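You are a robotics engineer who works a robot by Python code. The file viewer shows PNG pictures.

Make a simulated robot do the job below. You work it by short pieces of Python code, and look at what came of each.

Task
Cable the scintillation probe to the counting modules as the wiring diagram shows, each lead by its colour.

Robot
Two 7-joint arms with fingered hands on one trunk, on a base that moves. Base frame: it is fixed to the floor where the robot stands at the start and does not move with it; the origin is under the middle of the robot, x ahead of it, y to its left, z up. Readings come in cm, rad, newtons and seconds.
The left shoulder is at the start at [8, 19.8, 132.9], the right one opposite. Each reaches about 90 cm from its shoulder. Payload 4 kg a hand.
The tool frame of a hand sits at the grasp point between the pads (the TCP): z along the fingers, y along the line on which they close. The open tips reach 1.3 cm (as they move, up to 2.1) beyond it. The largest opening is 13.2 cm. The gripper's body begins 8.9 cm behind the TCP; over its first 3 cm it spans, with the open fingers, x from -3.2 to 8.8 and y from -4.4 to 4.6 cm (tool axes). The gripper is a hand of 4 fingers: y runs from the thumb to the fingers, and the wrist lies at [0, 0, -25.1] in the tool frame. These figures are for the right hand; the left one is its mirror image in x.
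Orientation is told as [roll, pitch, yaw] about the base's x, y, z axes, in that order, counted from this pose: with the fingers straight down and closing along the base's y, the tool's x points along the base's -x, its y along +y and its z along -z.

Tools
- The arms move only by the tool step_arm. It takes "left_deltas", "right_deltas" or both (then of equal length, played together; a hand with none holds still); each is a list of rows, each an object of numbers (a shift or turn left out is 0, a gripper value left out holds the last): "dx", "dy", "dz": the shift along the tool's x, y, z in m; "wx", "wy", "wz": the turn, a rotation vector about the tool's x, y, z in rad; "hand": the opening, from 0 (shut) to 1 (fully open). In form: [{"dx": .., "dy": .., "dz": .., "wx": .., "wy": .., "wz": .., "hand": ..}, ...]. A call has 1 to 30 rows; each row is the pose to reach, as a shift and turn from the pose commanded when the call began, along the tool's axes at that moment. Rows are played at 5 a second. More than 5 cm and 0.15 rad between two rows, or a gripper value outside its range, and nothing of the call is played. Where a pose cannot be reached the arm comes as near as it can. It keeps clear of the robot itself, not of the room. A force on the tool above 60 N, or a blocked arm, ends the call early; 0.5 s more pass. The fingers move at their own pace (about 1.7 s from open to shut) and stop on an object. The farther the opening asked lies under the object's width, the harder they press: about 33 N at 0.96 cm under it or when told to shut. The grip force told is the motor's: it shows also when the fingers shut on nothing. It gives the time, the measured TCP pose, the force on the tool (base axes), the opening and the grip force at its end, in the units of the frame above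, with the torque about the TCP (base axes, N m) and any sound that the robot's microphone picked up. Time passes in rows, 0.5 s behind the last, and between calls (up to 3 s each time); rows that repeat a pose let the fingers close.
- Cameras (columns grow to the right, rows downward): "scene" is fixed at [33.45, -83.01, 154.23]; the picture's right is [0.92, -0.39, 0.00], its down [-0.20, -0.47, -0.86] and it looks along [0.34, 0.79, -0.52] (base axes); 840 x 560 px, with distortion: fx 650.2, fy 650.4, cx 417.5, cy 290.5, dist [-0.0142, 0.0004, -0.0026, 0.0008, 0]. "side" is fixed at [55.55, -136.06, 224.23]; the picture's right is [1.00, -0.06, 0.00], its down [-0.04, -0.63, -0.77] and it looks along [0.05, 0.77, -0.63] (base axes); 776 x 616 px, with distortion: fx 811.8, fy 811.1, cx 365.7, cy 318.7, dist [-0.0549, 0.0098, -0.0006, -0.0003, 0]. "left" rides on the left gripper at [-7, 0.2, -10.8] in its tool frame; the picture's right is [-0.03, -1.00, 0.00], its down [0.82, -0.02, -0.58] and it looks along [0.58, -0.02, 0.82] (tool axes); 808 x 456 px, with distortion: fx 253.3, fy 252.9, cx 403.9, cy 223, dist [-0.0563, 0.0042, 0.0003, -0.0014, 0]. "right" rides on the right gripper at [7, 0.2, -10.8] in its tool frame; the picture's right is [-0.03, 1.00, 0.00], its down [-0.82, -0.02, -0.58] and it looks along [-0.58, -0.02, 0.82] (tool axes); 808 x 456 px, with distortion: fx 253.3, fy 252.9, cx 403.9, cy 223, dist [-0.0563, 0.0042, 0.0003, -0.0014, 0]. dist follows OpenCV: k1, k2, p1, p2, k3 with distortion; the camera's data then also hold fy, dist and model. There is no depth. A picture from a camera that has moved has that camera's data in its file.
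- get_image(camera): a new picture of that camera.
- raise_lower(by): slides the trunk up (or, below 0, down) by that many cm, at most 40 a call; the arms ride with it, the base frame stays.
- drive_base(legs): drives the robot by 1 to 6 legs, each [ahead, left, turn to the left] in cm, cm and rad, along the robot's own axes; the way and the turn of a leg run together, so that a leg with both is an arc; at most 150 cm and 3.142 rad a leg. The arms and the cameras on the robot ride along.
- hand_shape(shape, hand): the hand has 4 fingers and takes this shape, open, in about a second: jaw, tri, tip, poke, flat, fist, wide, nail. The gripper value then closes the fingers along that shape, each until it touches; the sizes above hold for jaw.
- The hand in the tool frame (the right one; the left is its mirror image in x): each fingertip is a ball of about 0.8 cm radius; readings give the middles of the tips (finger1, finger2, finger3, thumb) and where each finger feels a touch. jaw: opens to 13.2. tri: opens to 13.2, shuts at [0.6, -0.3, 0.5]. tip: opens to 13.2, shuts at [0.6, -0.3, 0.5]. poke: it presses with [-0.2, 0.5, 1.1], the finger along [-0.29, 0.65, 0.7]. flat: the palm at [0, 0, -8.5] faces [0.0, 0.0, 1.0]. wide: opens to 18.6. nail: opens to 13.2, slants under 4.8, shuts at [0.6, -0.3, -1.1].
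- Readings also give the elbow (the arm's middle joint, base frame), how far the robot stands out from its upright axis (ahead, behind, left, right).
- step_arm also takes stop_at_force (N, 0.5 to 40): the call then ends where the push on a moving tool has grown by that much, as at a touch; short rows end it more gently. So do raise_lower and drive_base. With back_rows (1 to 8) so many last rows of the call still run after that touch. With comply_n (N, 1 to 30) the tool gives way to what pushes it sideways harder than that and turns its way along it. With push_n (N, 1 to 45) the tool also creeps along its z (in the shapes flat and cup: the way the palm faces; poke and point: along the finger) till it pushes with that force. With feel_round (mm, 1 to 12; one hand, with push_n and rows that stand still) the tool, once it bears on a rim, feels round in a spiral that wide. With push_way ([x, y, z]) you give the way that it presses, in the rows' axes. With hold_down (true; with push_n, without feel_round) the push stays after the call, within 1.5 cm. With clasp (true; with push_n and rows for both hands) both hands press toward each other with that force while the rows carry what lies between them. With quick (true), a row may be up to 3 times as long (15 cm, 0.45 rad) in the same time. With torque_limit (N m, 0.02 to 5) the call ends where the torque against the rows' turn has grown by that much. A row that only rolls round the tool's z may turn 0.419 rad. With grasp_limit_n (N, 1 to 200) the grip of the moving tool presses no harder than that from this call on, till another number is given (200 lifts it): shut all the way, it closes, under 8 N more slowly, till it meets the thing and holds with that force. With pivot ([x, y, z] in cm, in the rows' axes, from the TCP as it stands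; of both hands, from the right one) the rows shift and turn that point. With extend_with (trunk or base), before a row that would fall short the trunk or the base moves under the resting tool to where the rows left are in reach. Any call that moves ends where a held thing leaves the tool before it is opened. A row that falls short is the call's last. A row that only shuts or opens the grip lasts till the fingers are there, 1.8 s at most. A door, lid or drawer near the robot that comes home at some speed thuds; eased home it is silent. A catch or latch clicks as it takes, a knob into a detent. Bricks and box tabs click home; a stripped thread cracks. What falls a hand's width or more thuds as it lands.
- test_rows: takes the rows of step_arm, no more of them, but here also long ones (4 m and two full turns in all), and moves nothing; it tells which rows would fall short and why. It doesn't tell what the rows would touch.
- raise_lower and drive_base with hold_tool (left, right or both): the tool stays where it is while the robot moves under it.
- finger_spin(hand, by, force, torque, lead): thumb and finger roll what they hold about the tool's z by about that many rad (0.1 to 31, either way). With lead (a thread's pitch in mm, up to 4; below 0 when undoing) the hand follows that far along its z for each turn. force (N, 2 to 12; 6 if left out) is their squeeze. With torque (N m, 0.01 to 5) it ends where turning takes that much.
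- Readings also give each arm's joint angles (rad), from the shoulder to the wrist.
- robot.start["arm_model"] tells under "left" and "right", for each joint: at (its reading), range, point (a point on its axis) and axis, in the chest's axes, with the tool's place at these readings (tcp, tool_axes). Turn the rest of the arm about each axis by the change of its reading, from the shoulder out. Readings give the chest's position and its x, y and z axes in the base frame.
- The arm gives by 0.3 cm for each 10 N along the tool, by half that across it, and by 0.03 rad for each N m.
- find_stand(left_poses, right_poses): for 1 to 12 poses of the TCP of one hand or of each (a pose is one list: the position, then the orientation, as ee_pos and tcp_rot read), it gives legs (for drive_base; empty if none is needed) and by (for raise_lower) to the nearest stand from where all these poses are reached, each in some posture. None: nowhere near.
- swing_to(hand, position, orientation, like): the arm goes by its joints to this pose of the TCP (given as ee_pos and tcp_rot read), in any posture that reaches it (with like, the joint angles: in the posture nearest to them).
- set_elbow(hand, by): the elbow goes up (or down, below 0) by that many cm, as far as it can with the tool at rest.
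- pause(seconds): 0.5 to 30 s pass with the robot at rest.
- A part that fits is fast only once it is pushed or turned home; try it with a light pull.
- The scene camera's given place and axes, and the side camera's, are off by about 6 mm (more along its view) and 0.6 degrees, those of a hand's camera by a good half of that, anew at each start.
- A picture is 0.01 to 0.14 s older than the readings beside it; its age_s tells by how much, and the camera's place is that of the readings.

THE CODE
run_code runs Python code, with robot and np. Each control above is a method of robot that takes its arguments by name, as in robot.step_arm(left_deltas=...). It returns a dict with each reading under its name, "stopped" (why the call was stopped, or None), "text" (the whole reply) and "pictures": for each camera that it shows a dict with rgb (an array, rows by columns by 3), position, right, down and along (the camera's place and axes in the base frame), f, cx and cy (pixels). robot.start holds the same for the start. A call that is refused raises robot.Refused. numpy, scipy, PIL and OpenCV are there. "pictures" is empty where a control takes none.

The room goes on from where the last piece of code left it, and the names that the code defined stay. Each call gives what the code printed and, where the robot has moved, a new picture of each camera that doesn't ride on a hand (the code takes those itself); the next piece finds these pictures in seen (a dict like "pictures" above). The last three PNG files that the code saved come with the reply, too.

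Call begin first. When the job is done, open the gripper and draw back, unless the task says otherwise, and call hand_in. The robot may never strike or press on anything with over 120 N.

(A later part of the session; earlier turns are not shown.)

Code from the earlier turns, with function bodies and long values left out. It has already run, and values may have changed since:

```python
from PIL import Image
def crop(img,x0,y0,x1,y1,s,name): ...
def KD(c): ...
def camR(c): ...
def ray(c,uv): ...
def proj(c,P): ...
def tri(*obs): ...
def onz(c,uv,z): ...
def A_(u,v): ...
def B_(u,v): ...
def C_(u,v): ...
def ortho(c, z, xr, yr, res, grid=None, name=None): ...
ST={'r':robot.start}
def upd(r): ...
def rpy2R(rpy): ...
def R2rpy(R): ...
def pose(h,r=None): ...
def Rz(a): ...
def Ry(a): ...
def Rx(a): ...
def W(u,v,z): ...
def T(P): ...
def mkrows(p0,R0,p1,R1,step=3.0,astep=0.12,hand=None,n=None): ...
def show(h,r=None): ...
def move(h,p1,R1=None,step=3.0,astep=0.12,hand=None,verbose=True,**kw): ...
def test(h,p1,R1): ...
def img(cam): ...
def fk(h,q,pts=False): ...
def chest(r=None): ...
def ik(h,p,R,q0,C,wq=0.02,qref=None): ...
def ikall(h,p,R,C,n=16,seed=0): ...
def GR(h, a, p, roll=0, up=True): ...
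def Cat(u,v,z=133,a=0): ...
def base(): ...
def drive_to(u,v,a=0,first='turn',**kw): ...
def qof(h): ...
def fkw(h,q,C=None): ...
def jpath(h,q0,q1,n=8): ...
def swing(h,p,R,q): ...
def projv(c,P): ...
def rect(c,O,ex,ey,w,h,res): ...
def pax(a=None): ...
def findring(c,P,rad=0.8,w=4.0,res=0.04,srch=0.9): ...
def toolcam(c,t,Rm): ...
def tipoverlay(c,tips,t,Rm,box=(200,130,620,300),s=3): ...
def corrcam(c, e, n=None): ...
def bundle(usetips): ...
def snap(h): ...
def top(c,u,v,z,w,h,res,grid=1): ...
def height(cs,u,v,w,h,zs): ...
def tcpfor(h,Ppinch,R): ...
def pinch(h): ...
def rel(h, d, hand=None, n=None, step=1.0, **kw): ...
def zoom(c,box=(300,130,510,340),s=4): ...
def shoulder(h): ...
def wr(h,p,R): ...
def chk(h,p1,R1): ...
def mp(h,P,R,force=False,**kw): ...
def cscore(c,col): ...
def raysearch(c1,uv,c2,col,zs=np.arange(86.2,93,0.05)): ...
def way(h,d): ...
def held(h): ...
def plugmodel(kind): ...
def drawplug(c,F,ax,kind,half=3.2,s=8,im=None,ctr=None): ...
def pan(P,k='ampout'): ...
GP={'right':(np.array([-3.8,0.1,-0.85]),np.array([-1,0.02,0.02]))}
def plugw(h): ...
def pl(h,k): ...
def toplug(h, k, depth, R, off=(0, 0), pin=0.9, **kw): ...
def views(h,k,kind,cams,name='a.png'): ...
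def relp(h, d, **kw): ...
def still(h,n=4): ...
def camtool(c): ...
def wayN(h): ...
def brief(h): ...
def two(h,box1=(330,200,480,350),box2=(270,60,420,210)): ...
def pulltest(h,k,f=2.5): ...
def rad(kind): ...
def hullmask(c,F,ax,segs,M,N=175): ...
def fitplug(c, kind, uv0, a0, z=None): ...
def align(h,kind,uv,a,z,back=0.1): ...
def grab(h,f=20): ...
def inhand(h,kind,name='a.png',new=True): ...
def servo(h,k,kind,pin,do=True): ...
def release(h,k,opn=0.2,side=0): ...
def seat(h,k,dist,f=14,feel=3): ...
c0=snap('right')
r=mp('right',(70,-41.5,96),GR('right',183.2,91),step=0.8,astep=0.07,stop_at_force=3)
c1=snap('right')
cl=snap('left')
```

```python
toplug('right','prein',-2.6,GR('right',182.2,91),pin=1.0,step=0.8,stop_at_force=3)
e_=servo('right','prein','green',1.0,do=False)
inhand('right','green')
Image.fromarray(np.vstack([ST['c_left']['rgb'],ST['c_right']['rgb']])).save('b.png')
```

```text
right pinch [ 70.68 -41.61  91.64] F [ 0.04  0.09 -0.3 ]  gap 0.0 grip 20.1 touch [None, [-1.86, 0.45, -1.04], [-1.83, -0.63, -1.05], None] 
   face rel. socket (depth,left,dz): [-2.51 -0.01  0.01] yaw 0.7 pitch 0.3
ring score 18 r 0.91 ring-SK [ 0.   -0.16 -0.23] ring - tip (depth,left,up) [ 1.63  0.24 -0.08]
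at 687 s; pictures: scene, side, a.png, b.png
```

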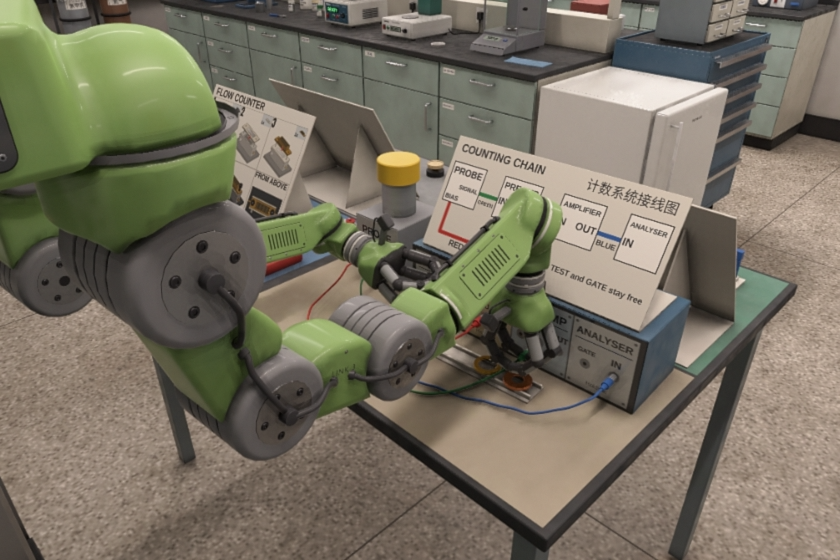

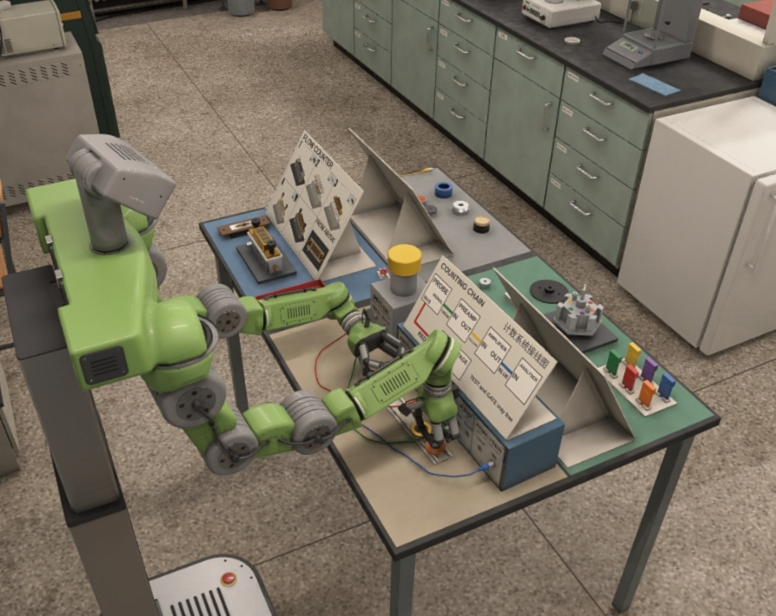

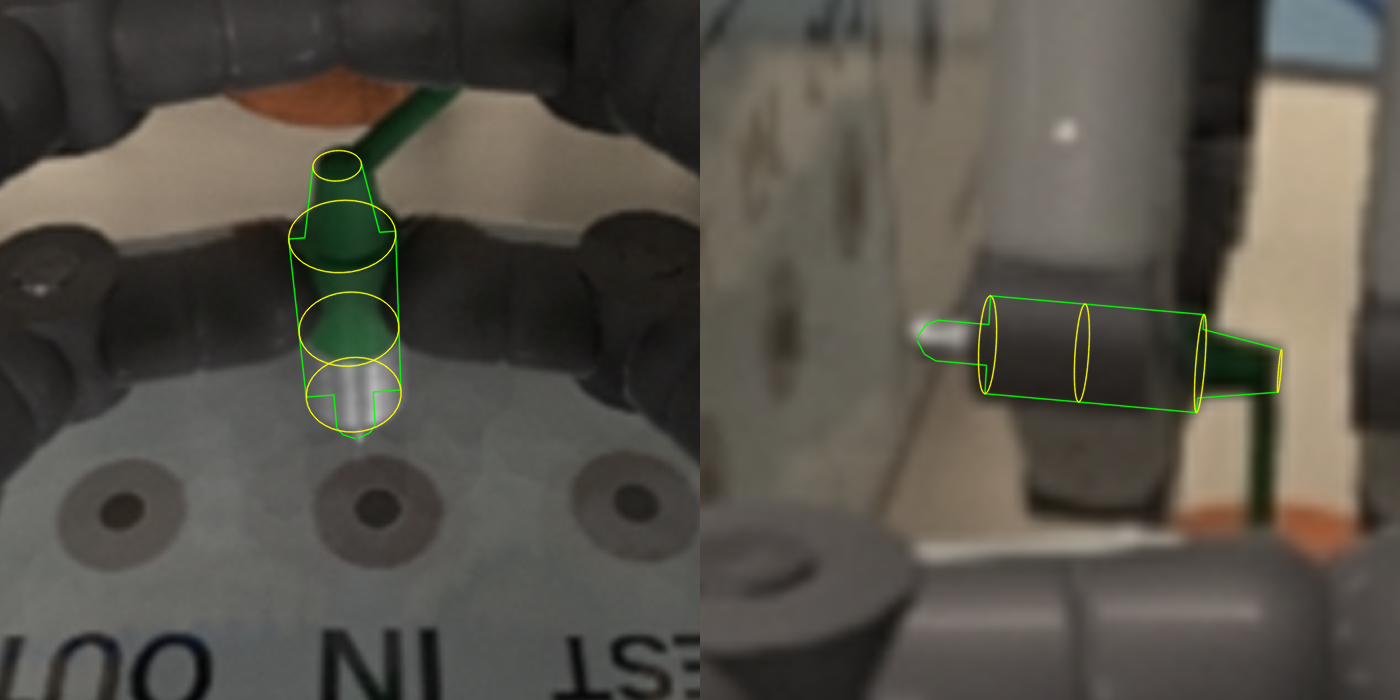

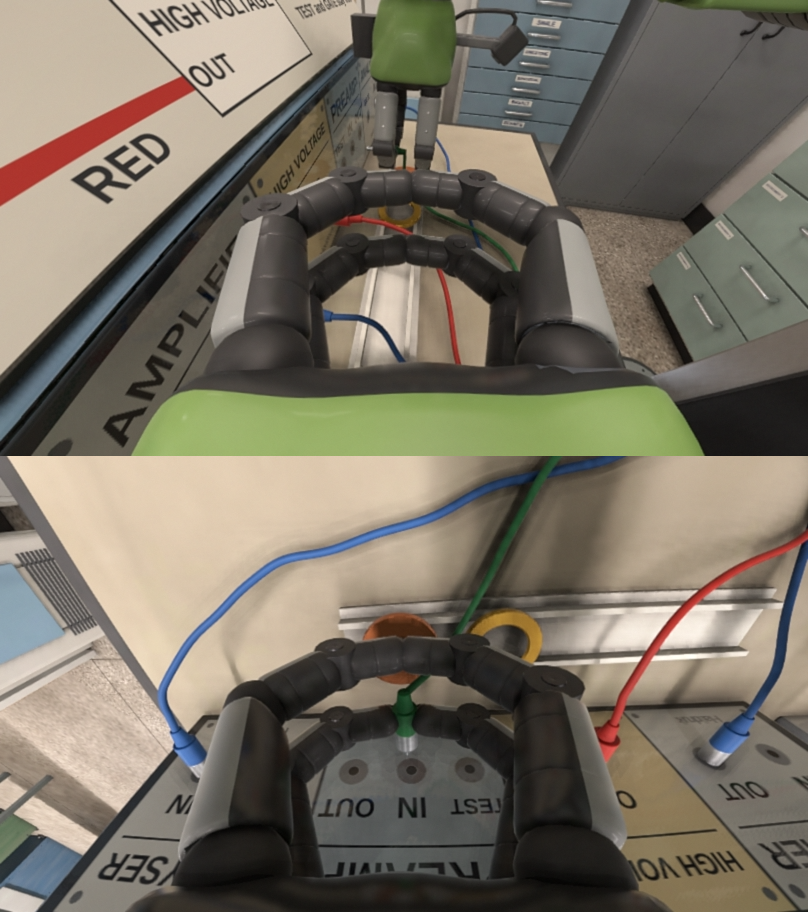

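```python
relp('right',[1.0,0.21,-0.05],n=4); brief('right'); pl('right','prein')
r=seat('right','prein',1.4)
inhand('right','green')
```

```text
right pinch [ 71.66 -41.33  91.54] F [ 1.26 -0.06 -0.3 ]  gap 0.0 grip 20.2 touch [None, [-1.89, 0.46, -0.99], [-1.81, -0.58, -0.99], None] 
   face rel. socket (depth,left,dz): [-1.52  0.22 -0.09] yaw 0.7 pitch 0.3
right pinch [ 72.4  -41.32  91.63] F [0.22 0.02 0.5 ]  gap 0.0 grip 19.6 touch [None, [-1.9, 0.61, -0.99], [-1.83, -0.63, -1.01], None] STOP
   >> ["stopped in row 9 (right hand): the force on the tool changed by as much as was asked; the commanded pose now lies on the row's line, as far along as the tool got"]
   face rel. socket (depth,left,dz): [-0.78  0.19  0.01] yaw 0.5 pitch 0.6
right pinch [ 73.09 -41.44  91.42] F [-1.37 -0.22  0.3 ] mean [-6.42 -0.3   0.22] gap 0.0 grip 20.4 touch [None, [-1.96, 0.51, -0.98], [-1.92, -0.62, -0.99], None] STOP
   >> ['the right tool went since the first touch: [0.55, 0.17, -0.21]', 'stopped in row 10 (right hand): it sank and bears again, or is held from two sides; the commanded pose is now the measured one']
   face rel. socket (depth,left,dz): [-0.09  0.05  0.02] yaw 1.3 pitch 6.5
at 696 s; pictures: scene, side, a.png
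```

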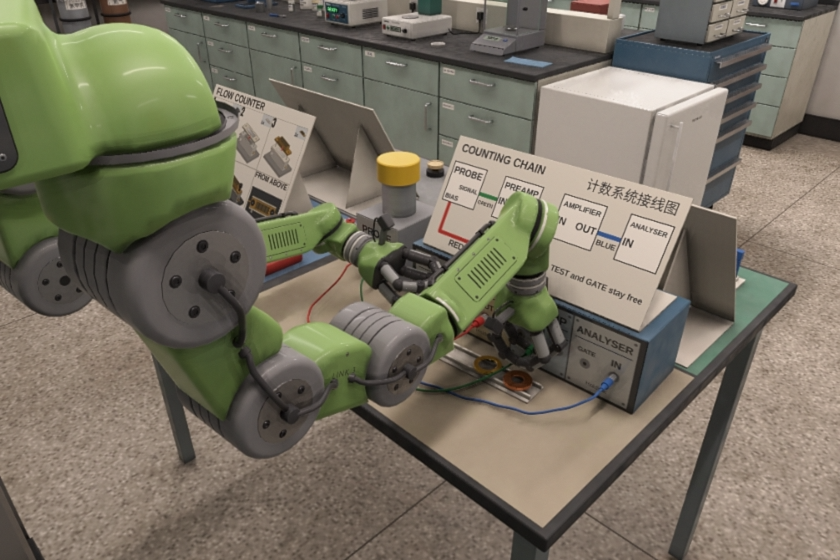

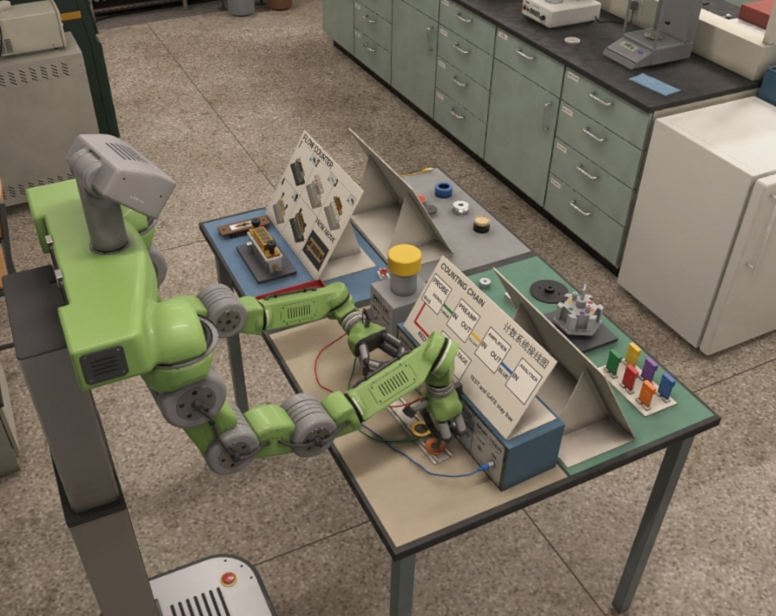

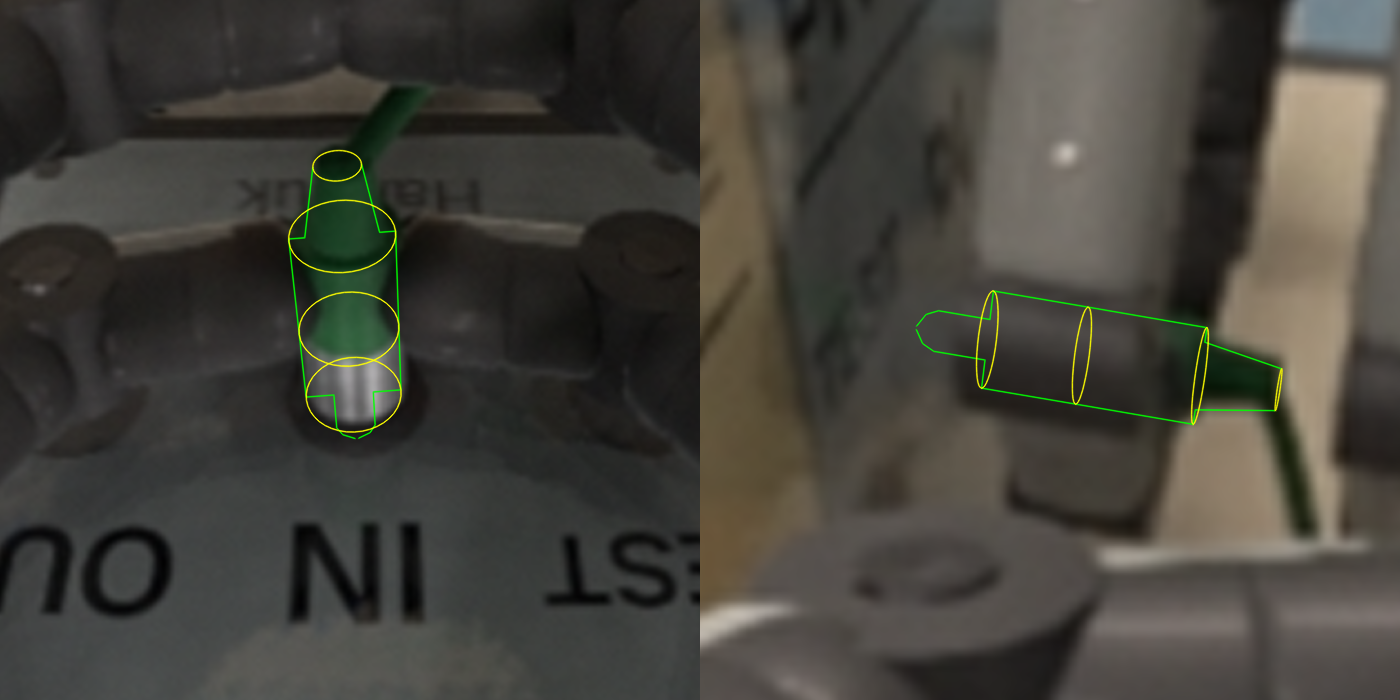

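```python
r=upd(robot.pause(seconds=0.5)); p_,R_=pose('right'); print(R_.T@np.array(r['right_mean force']),R_.T@np.array(r['right_wrist_torque']))
cl=snap('left'); cr=snap('right')
Image.fromarray(np.hstack([zoom(cl,(300,0,500,200),4),zoom(cr,(330,200,480,400),4)])).save('a.png')
Image.fromarray(zoom(seen['scene'],(430,150,630,400),4)).save('b.png')
```

```text
[0.98 0.14 0.26] [ 0.   -0.01 -0.  ]
at 697 s; pictures: scene, side, a.png, b.png
```

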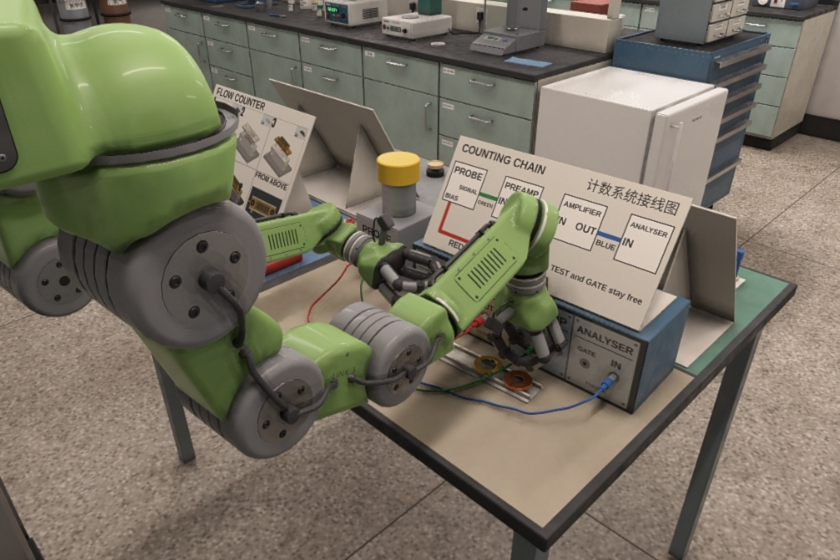

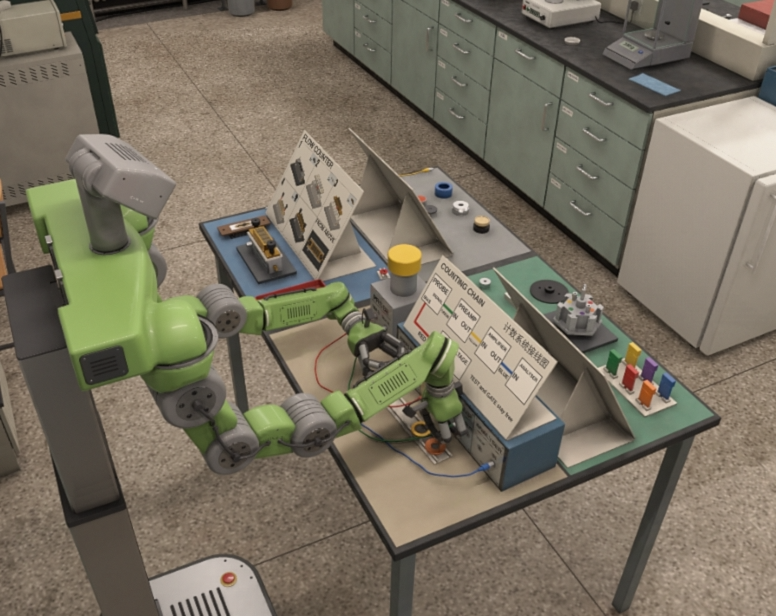

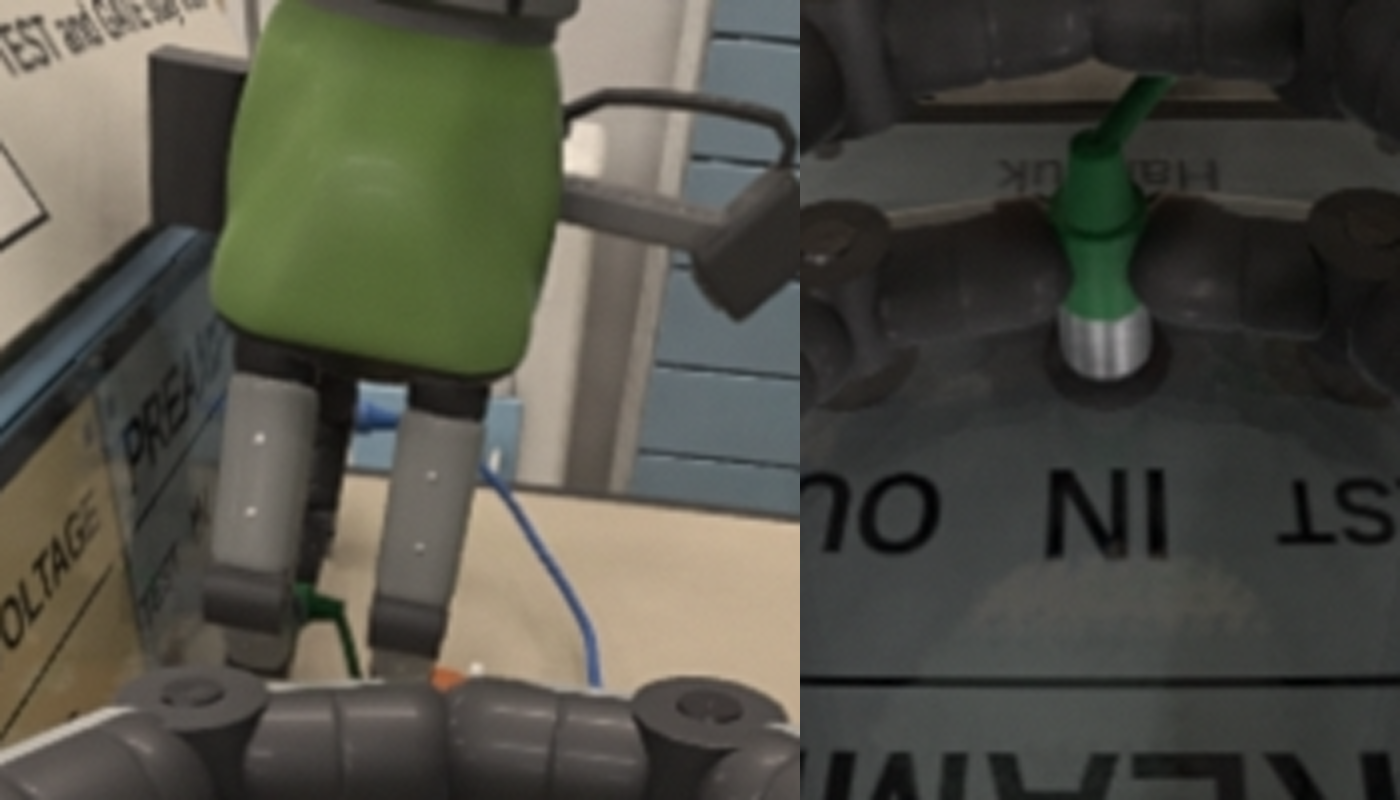

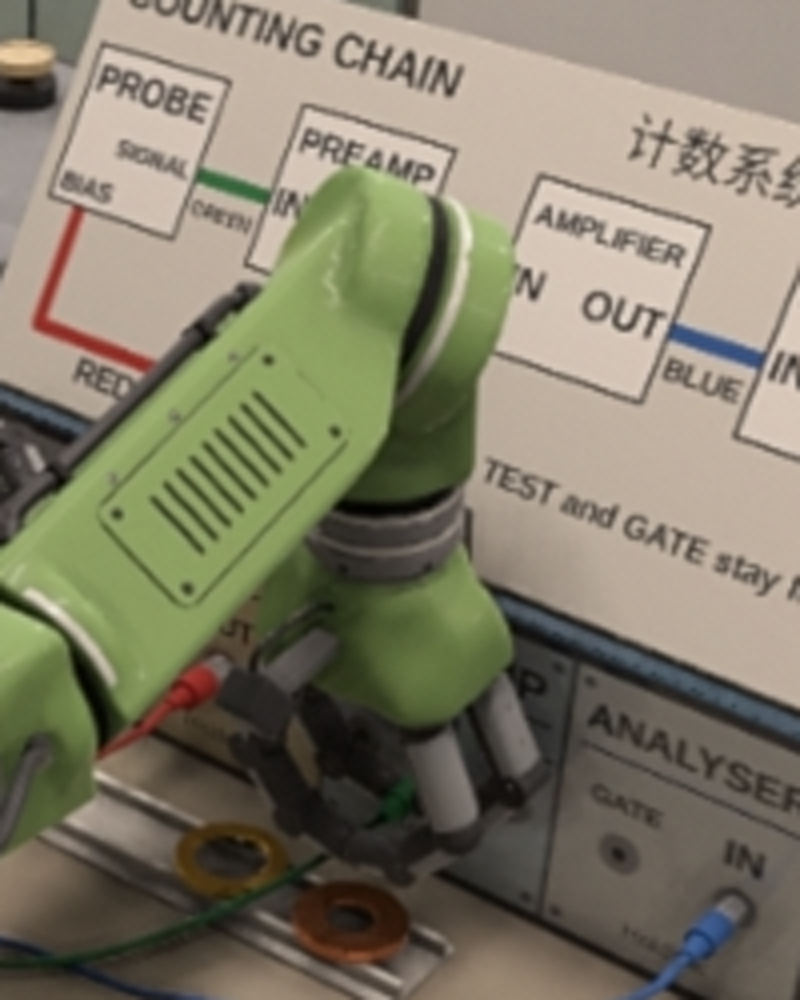

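```python
r=upd(robot.step_arm(right_deltas=[{}]*12,push_n=14,push_way=wayN('right'))); brief('right'); pl('right','prein')
p_,R_=pose('right'); print(R_.T@np.array(r['right_mean force']),R_.T@np.array(r['right_wrist_torque']))
inhand('right','green')
```

```text
right pinch [ 73.18 -41.42  91.39] F [-12.16  -0.09  -0.2 ] mean [-11.14  -0.14   0.51] gap 0.0 grip 20.0 touch [None, [-1.91, 0.5, -1.04], [-1.9, -0.56, -1.01], None] 
   >> ['heard: snap']
   face rel. socket (depth,left,dz): [-0.    0.07 -0.01] yaw 1.4 pitch 6.6
[10.98  0.51 -1.9 ] [-0.01 -0.11 -0.05]
at 699 s; pictures: scene, side, a.png
```

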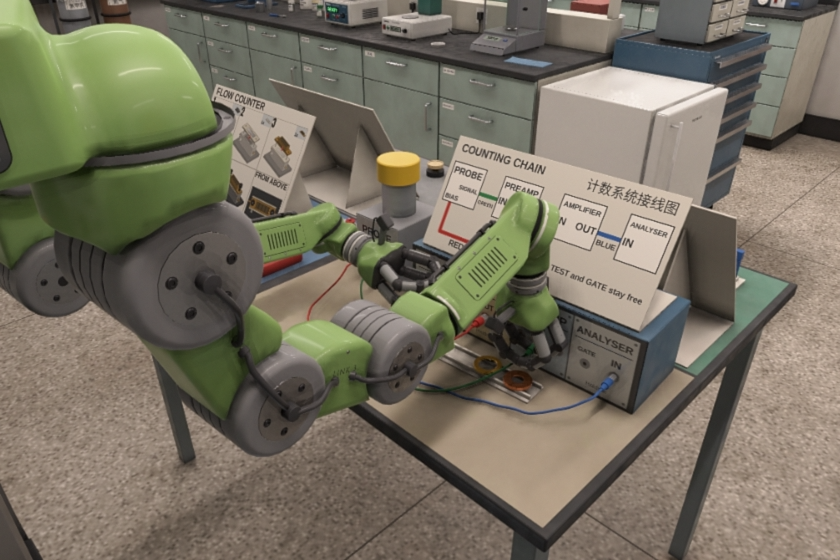

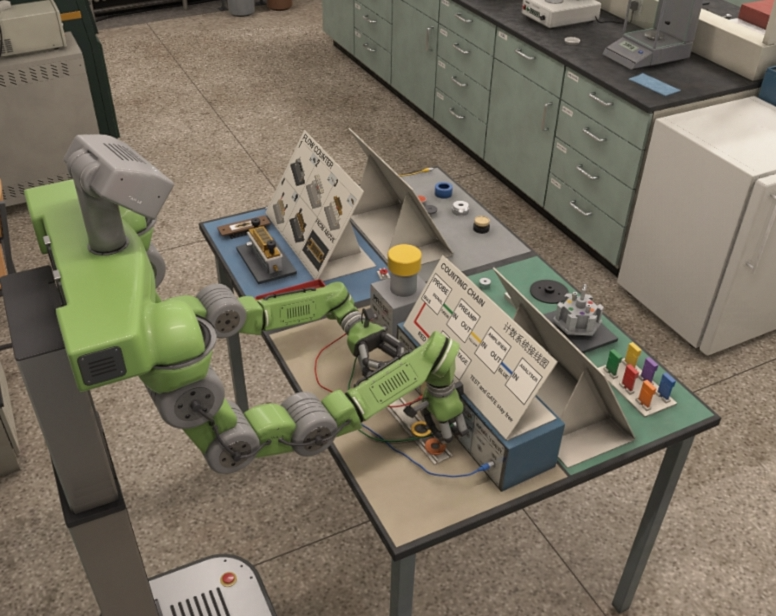

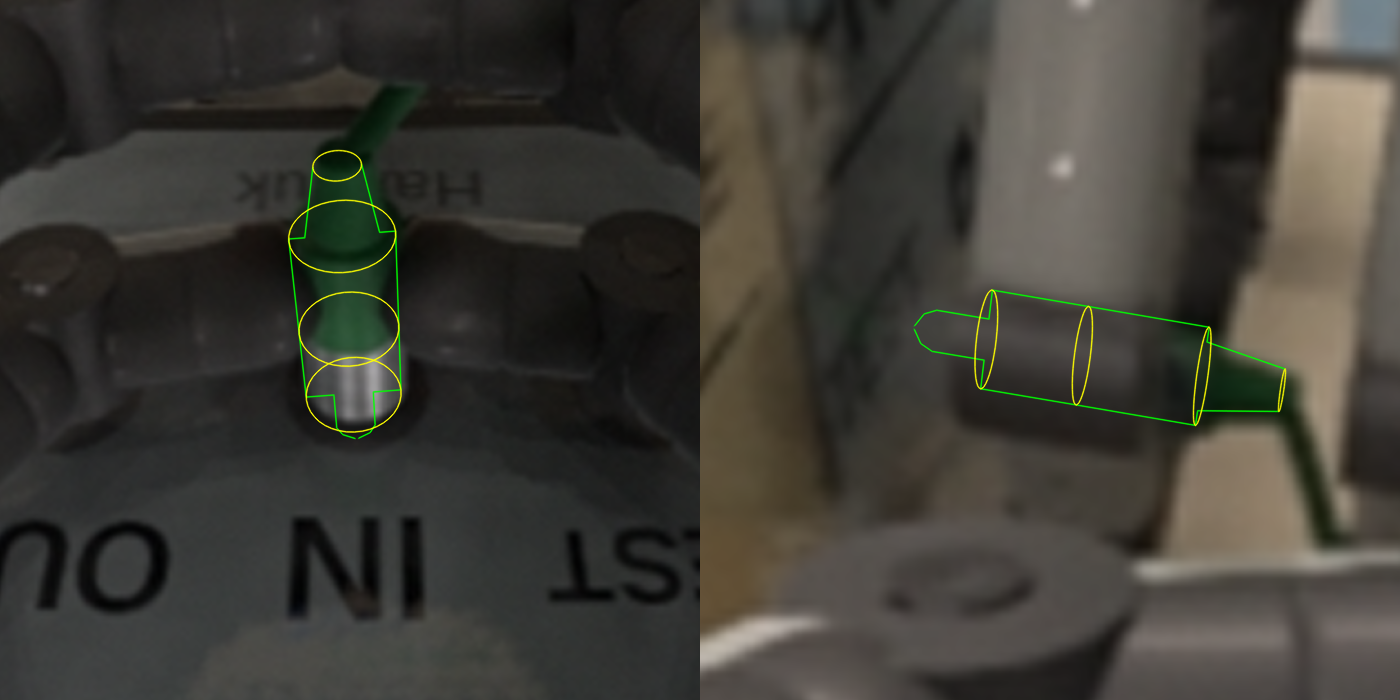

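```python
upd(robot.step_arm(right_deltas=[{}]*5,push_n=4,push_way=wayN('right'))); brief('right')
p_,R_=pose('right'); Fw=p_+R_@GP['right'][0]; Rn=GR('right',182.5,93)
r=move('right',Fw-Rn@GP['right'][0],Rn,step=0.2,astep=0.02,verbose=False,stop_at_force=8); brief('right'); pl('right','prein')
r=upd(robot.step_arm(right_deltas=[{}]*8,push_n=12,push_way=wayN('right'))); brief('right'); pl('right','prein')
release('right','prein',0.2)
```

```text
right pinch [ 73.14 -41.42  91.4 ] F [-5.28  0.23  0.7 ] mean [-7.63 -0.42 -0.06] gap 0.0 grip 19.8 touch [None, [-1.97, 0.53, -0.95], [-1.86, -0.58, -1.01], None] 
right pinch [ 73.07 -41.33  91.52] F [-4.1  -0.87  0.  ]  gap 0.0 grip 19.9 touch [None, [-1.94, 0.43, -1.06], [-1.77, -0.6, -0.97], None] 
   face rel. socket (depth,left,dz): [-0.11  0.13 -0.02] yaw 0.4 pitch 2.6
right pinch [ 73.2  -41.3   91.62] F [-12.02  -1.11  -0.1 ] mean [-9.37 -0.38 -0.02] gap 0.0 grip 19.7 touch [None, [-1.87, 0.49, -1.06], [-1.75, -0.6, -1.03], None] 
   face rel. socket (depth,left,dz): [0.03 0.16 0.06] yaw 0.5 pitch 2.3
right pinch [ 73.15 -41.39  91.64] F [ 3.21  0.79 -1.3 ] mean [ 2.15  0.14 -0.79] gap 0.0 grip 19.9 touch [None, [-2.03, 0.47, -0.92], [-1.89, -0.57, -0.98], None] 
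   face rel. socket (depth,left,dz): [-0.03  0.07  0.08] yaw 0.4 pitch 2.2
right pinch [ 73.2  -41.29  91.42] F [-2.93  1.57  0.1 ] mean [-1.68  0.46 -0.6 ] gap 0.0 grip 19.8 touch [None, [-1.84, 0.47, -0.9], [-1.77, -0.59, -1.0], None] 
right pinch [ 73.27 -41.37  91.6 ] F [-0.58  0.44 -0.8 ] mean [-0.88  0.25 -0.21] gap 2.7 grip 0.1 touch None 
right pinch [ 72.89 -41.4   92.1 ] F [ 0.79 -0.74 -0.1 ]  gap 2.7 grip 0.0 touch None 
right pinch [ 72.21 -41.46  94.91] F [-0.54 -0.   -0.3 ]  gap 2.7 grip 0.2 touch None 
right pinch [ 68.44 -41.76  96.76] F [ 0.63  0.51 -0.1 ]  gap 2.7 grip 0.1 touch None
at 712 s; pictures: scene, side, b.png
```

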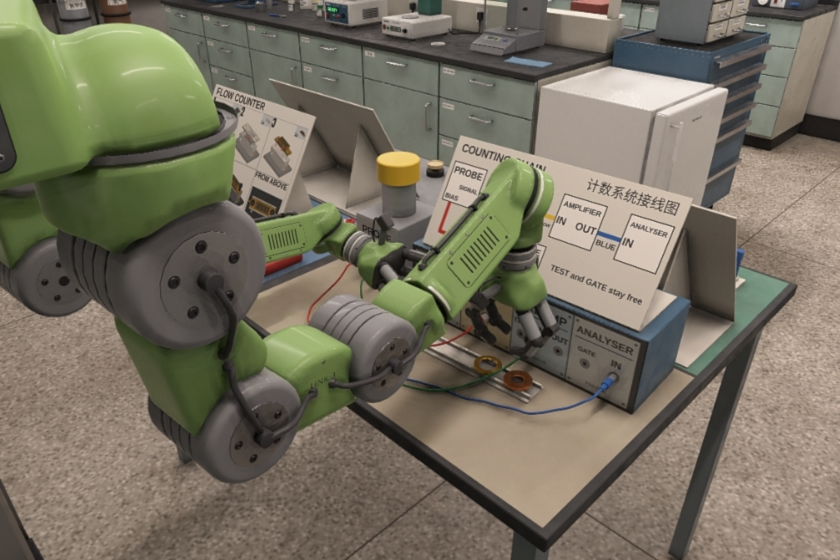

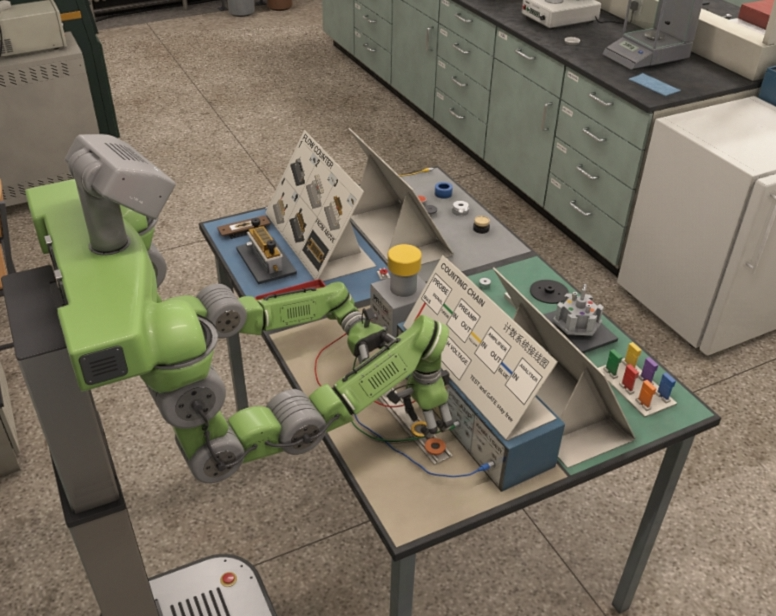

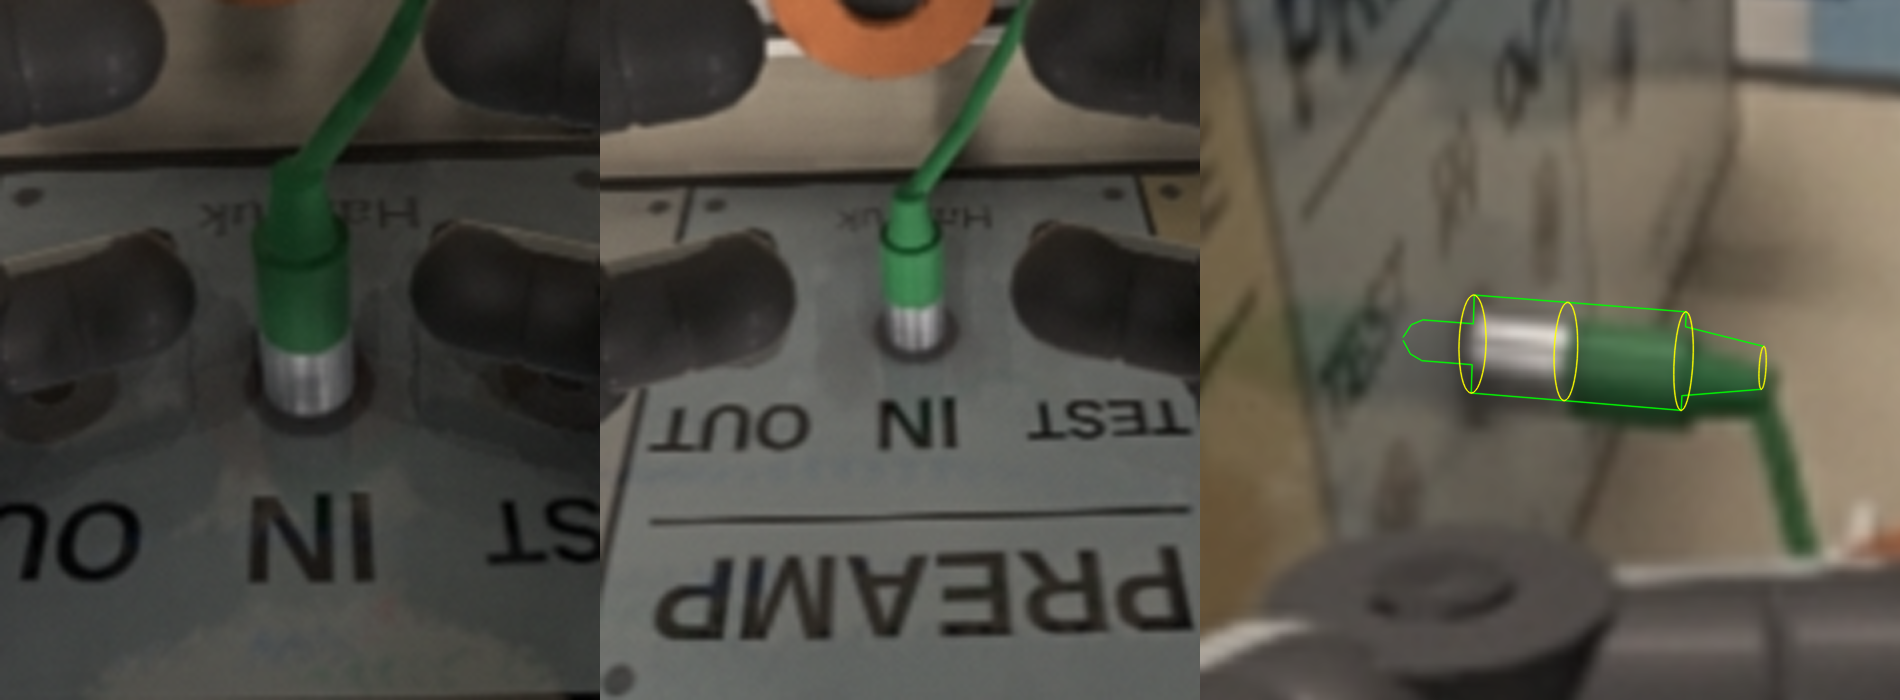

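```python
mp('right',(60,-46,106),GR('right',170,90),step=2,hand=0.0)
mp('left',(62,-16,106),GR('left',-70,20),step=2)
print(test('left',tcpfor('left',W(62,-4,112),GR('left',-30,60)),GR('left',-30,60)))
```

```text
right pinch [ 61.23 -45.23 104.7 ] F [-0.4  -0.49  0.6 ]  gap 0.0 grip 20.2 touch None 
   >> ['right hand out of reach, approached as far as the arm can: row 7 (row 7: joint 3, 6 at its end (1 is at the shoulder); short by 2.0 cm and 0.035 rad)']
    q [-0.021, -0.166, 1.688, 0.538, 1.258, -2.826, -0.15] reach 42 50
left pinch [ 62.03 -15.96 106.05] F [-0.4  -0.49  0.9 ]  gap 0.0 grip 19.8 touch None 
    q [0.283, -0.499, 1.686, 0.581, 1.833, -1.911, 0.82] reach 40 55
every row is in reach
left fingertips at the last pose, as now bent (base frame): [[62.2, 18.6, 113.9], [59.2, 19.3, 112.0], [59.1, 18.3, 112.0], [62.2, 17.7, 114.0]]
at 716 s; pictures: scene, side
```

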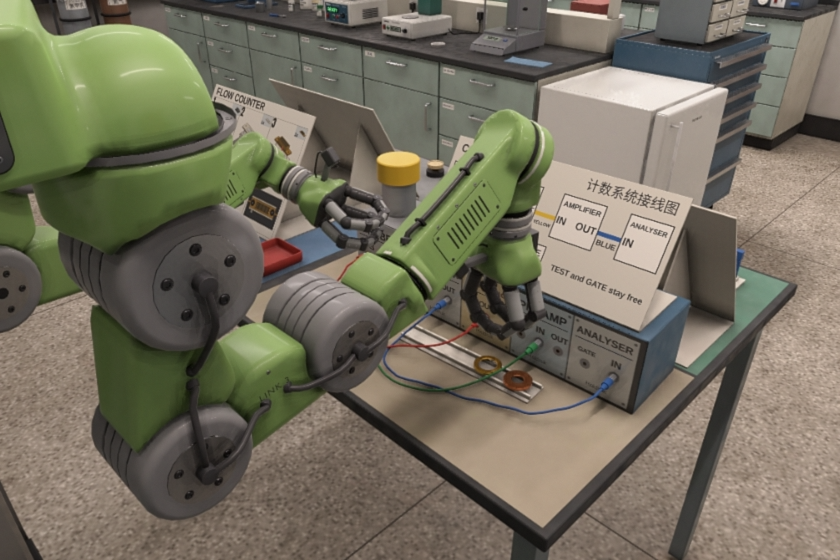

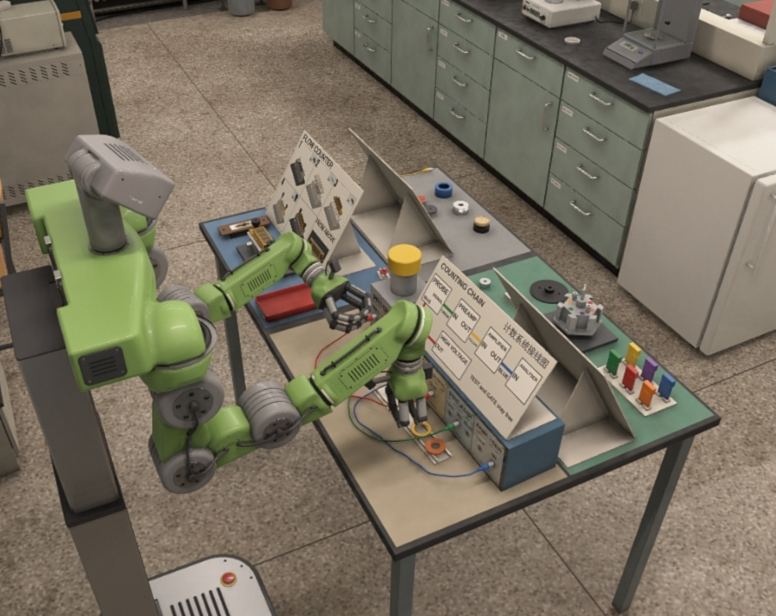

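```python
upd(robot.raise_lower(by=11)); print(ST['r']['chest position'],ST['r']['trunk travel left (down, up)'])
mp('left',(63,-4,122),GR('left',-10,30),step=2.5)
print(test('left',tcpfor('left',W(58,30,128),GR('left',65,0)),GR('left',65,0)))
```

```text
[17.28, -21.27, 142.4] [-83.4, 0.6]
Traceback (most recent call last):
  File "code114", line 2, in <module>
    mp('left',(63,-4,122),GR('left',-10,30),step=2.5)
    ~~^^^^^^^^^^^^^^^^^^^^^^^^^^^^^^^^^^^^^^^^^^^^^^^
  File "code30", line 15, in mp
    if not force and ((lo<32 and lo<st-0.3) or hi>63): raise Exception('reach check: %.1f %.1f'%(lo,hi))
                                                       ^^^^^^^^^^^^^^^^^^^^^^^^^^^^^^^^^^^^^^^^^^^^^^^^^
Exception: reach check: 27.8 42.6
at 718 s; pictures: scene, side
```

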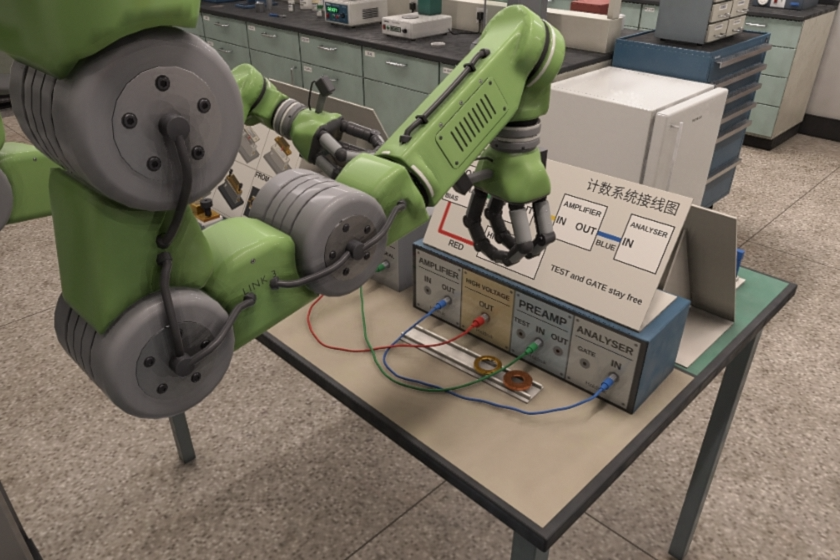

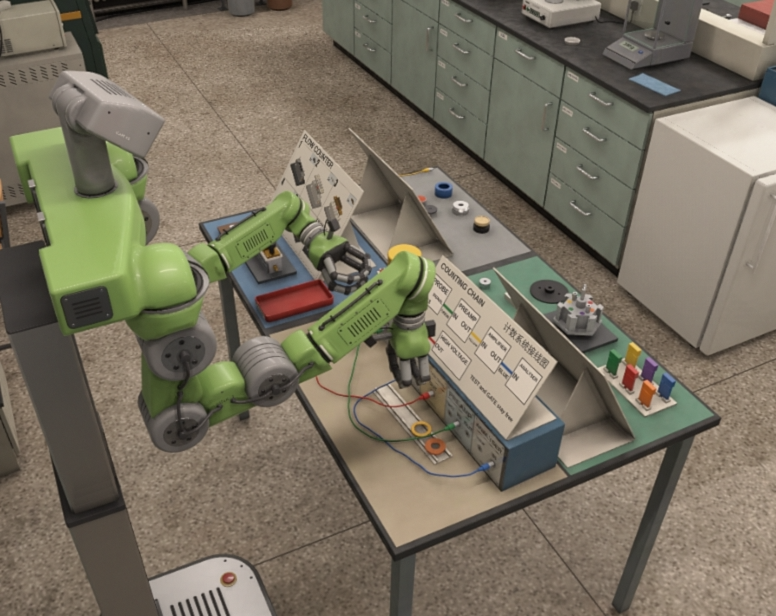

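```python
mp('left',(66,-12,130),GR('left',-60,15),step=2.5)
mp('left',(78,0,138),GR('left',-10,10),step=2.5)
print(test('left',tcpfor('left',W(68,32,140),GR('left',60,0)),GR('left',60,0)))
mp('left',(68,32,140),GR('left',60,0),step=2.5)
c=snap('left'); Image.fromarray(zoom(c,(0,0,808,456),2)).save('a.png'); cL1=c
```

```text
left pinch [ 66.03 -12.06 130.08] F [-0.28  0.65  0.3 ]  gap 0.0 grip 20.2 touch None 
    q [0.353, -0.236, 1.515, 0.876, 1.88, -1.916, 1.227] reach 40 43
left pinch [ 78.    -0.06 138.05] F [ 0.09 -0.04 -0.5 ]  gap 0.0 grip 19.5 touch None 
    q [0.262, -0.103, 1.47, 0.979, 0.836, -1.201, 1.538] reach 39 41
every row is in reach
left fingertips at the last pose, as now bent (base frame): [[51.4, 54.5, 143.5], [51.2, 54.6, 139.9], [52.2, 54.5, 139.9], [52.3, 54.4, 143.6]]
left pinch [ 68.04  32.17 139.83] F [ 1.16 -1.42 -0.1 ]  gap 0.0 grip 19.9 touch None 
    q [0.419, 0.051, 1.262, 0.984, -0.543, -1.082, 2.447] reach 37 43
at 725 s; pictures: scene, side, a.png
```

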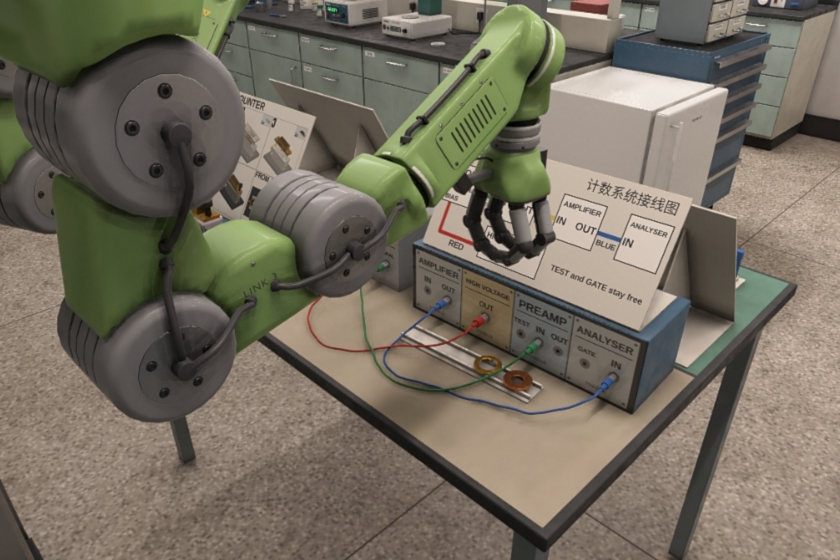

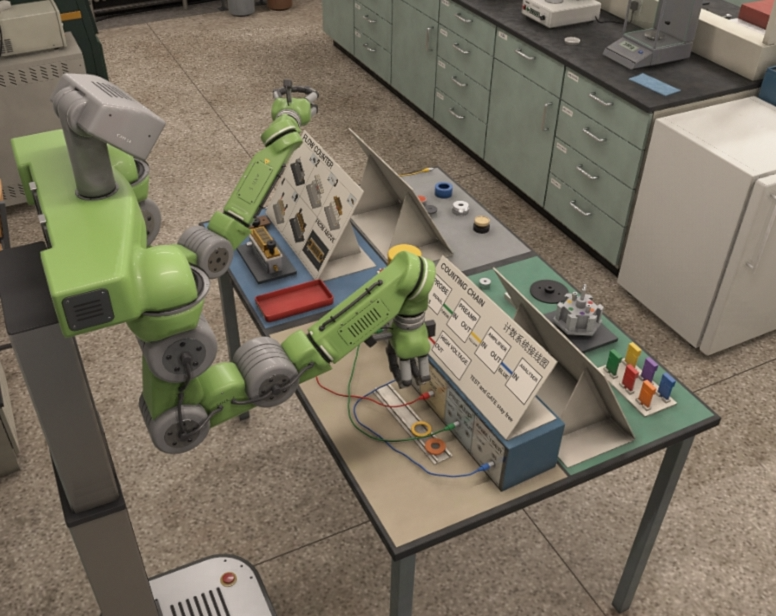

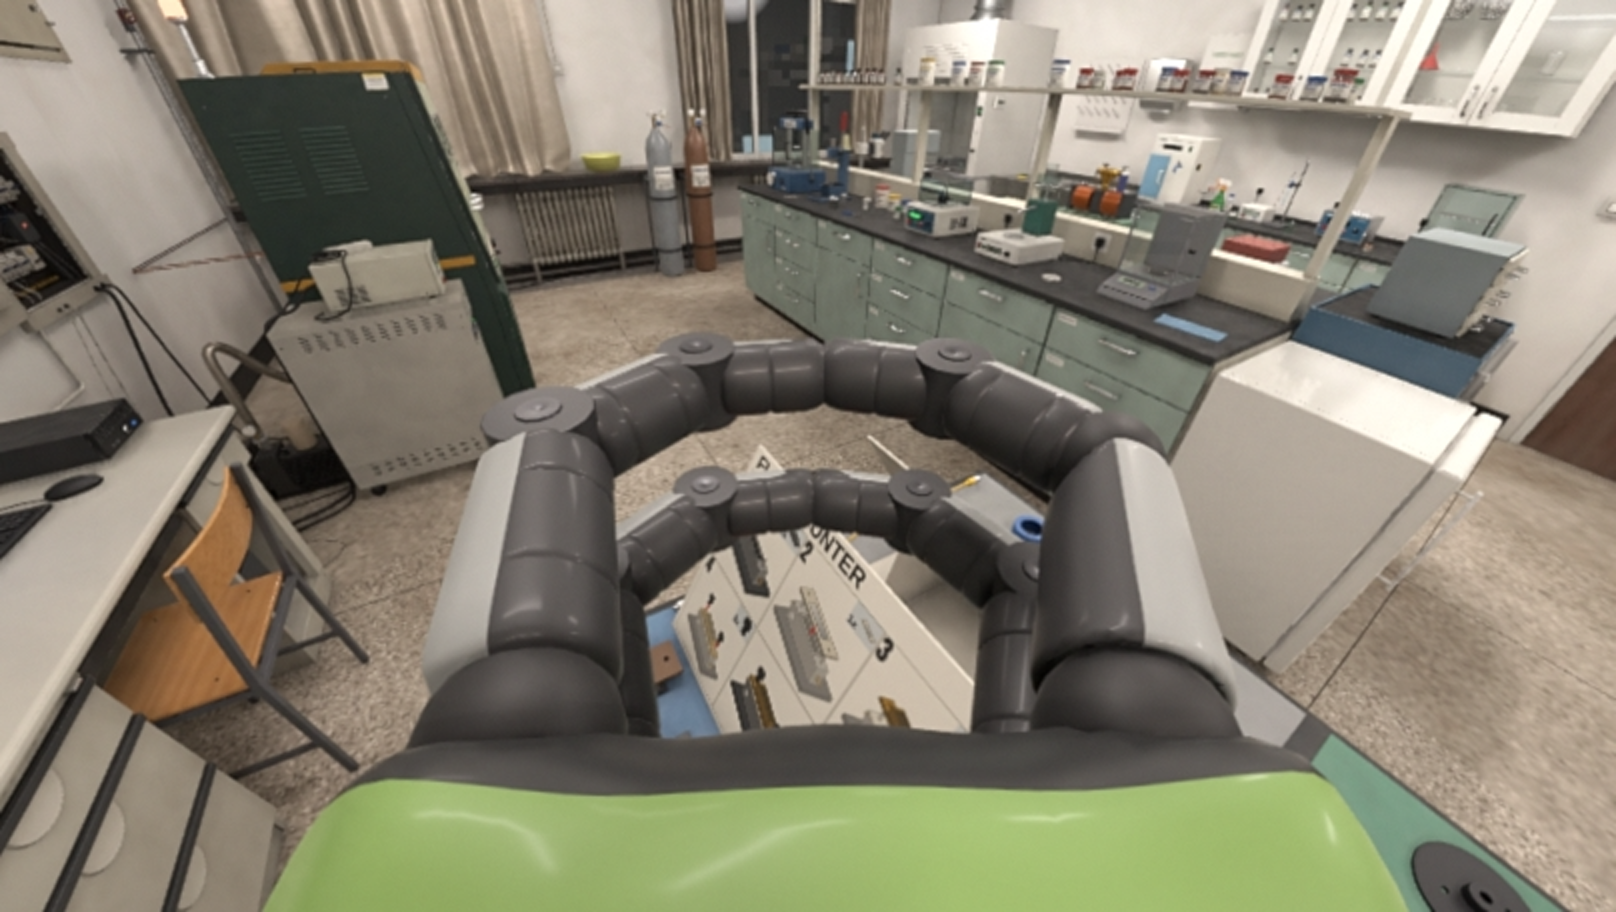

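```python
for n_,px,z_ in [('chair leg1',(355,768),0),('chair leg2',(365,660),0),('desk base',(278,822),0),('cart wheel',(378,490),0),('cart corner',(498,455),5),('back cab',(1050,497),0),('fridge',(1268,668),0),('desk far top',(233,408),76),('desk edge',(80,680),73),('yellow plug',(968,483),86.7),('ycord',(895,537),86.3),('silver?',(680,603),86.7)]:
    print(n_,T(onz(cL1,np.array(px)/2,z_)))
Image.fromarray(zoom(cL1,(300,210,540,350),6)).save('a.png')
```

```text
chair leg1 [-14.66 131.01   0.  ]
chair leg2 [-15.32 168.44   0.  ]
desk base [-31.71 124.49   0.  ]
cart wheel [-19.97 267.21   0.  ]
cart corner [ 32.35 261.78   5.  ]
back cab [246.76 116.     0.  ]
fridge [240.69  20.15   0.  ]
desk far top [-21.11 207.45  76.  ]
desk edge [-20.9  114.89  73.  ]
yellow plug [128.63  73.1   86.7 ]
ycord [107.38  68.84  86.3 ]
silver? [70.91 73.18 86.7 ]
at 725 s; pictures: a.png
```

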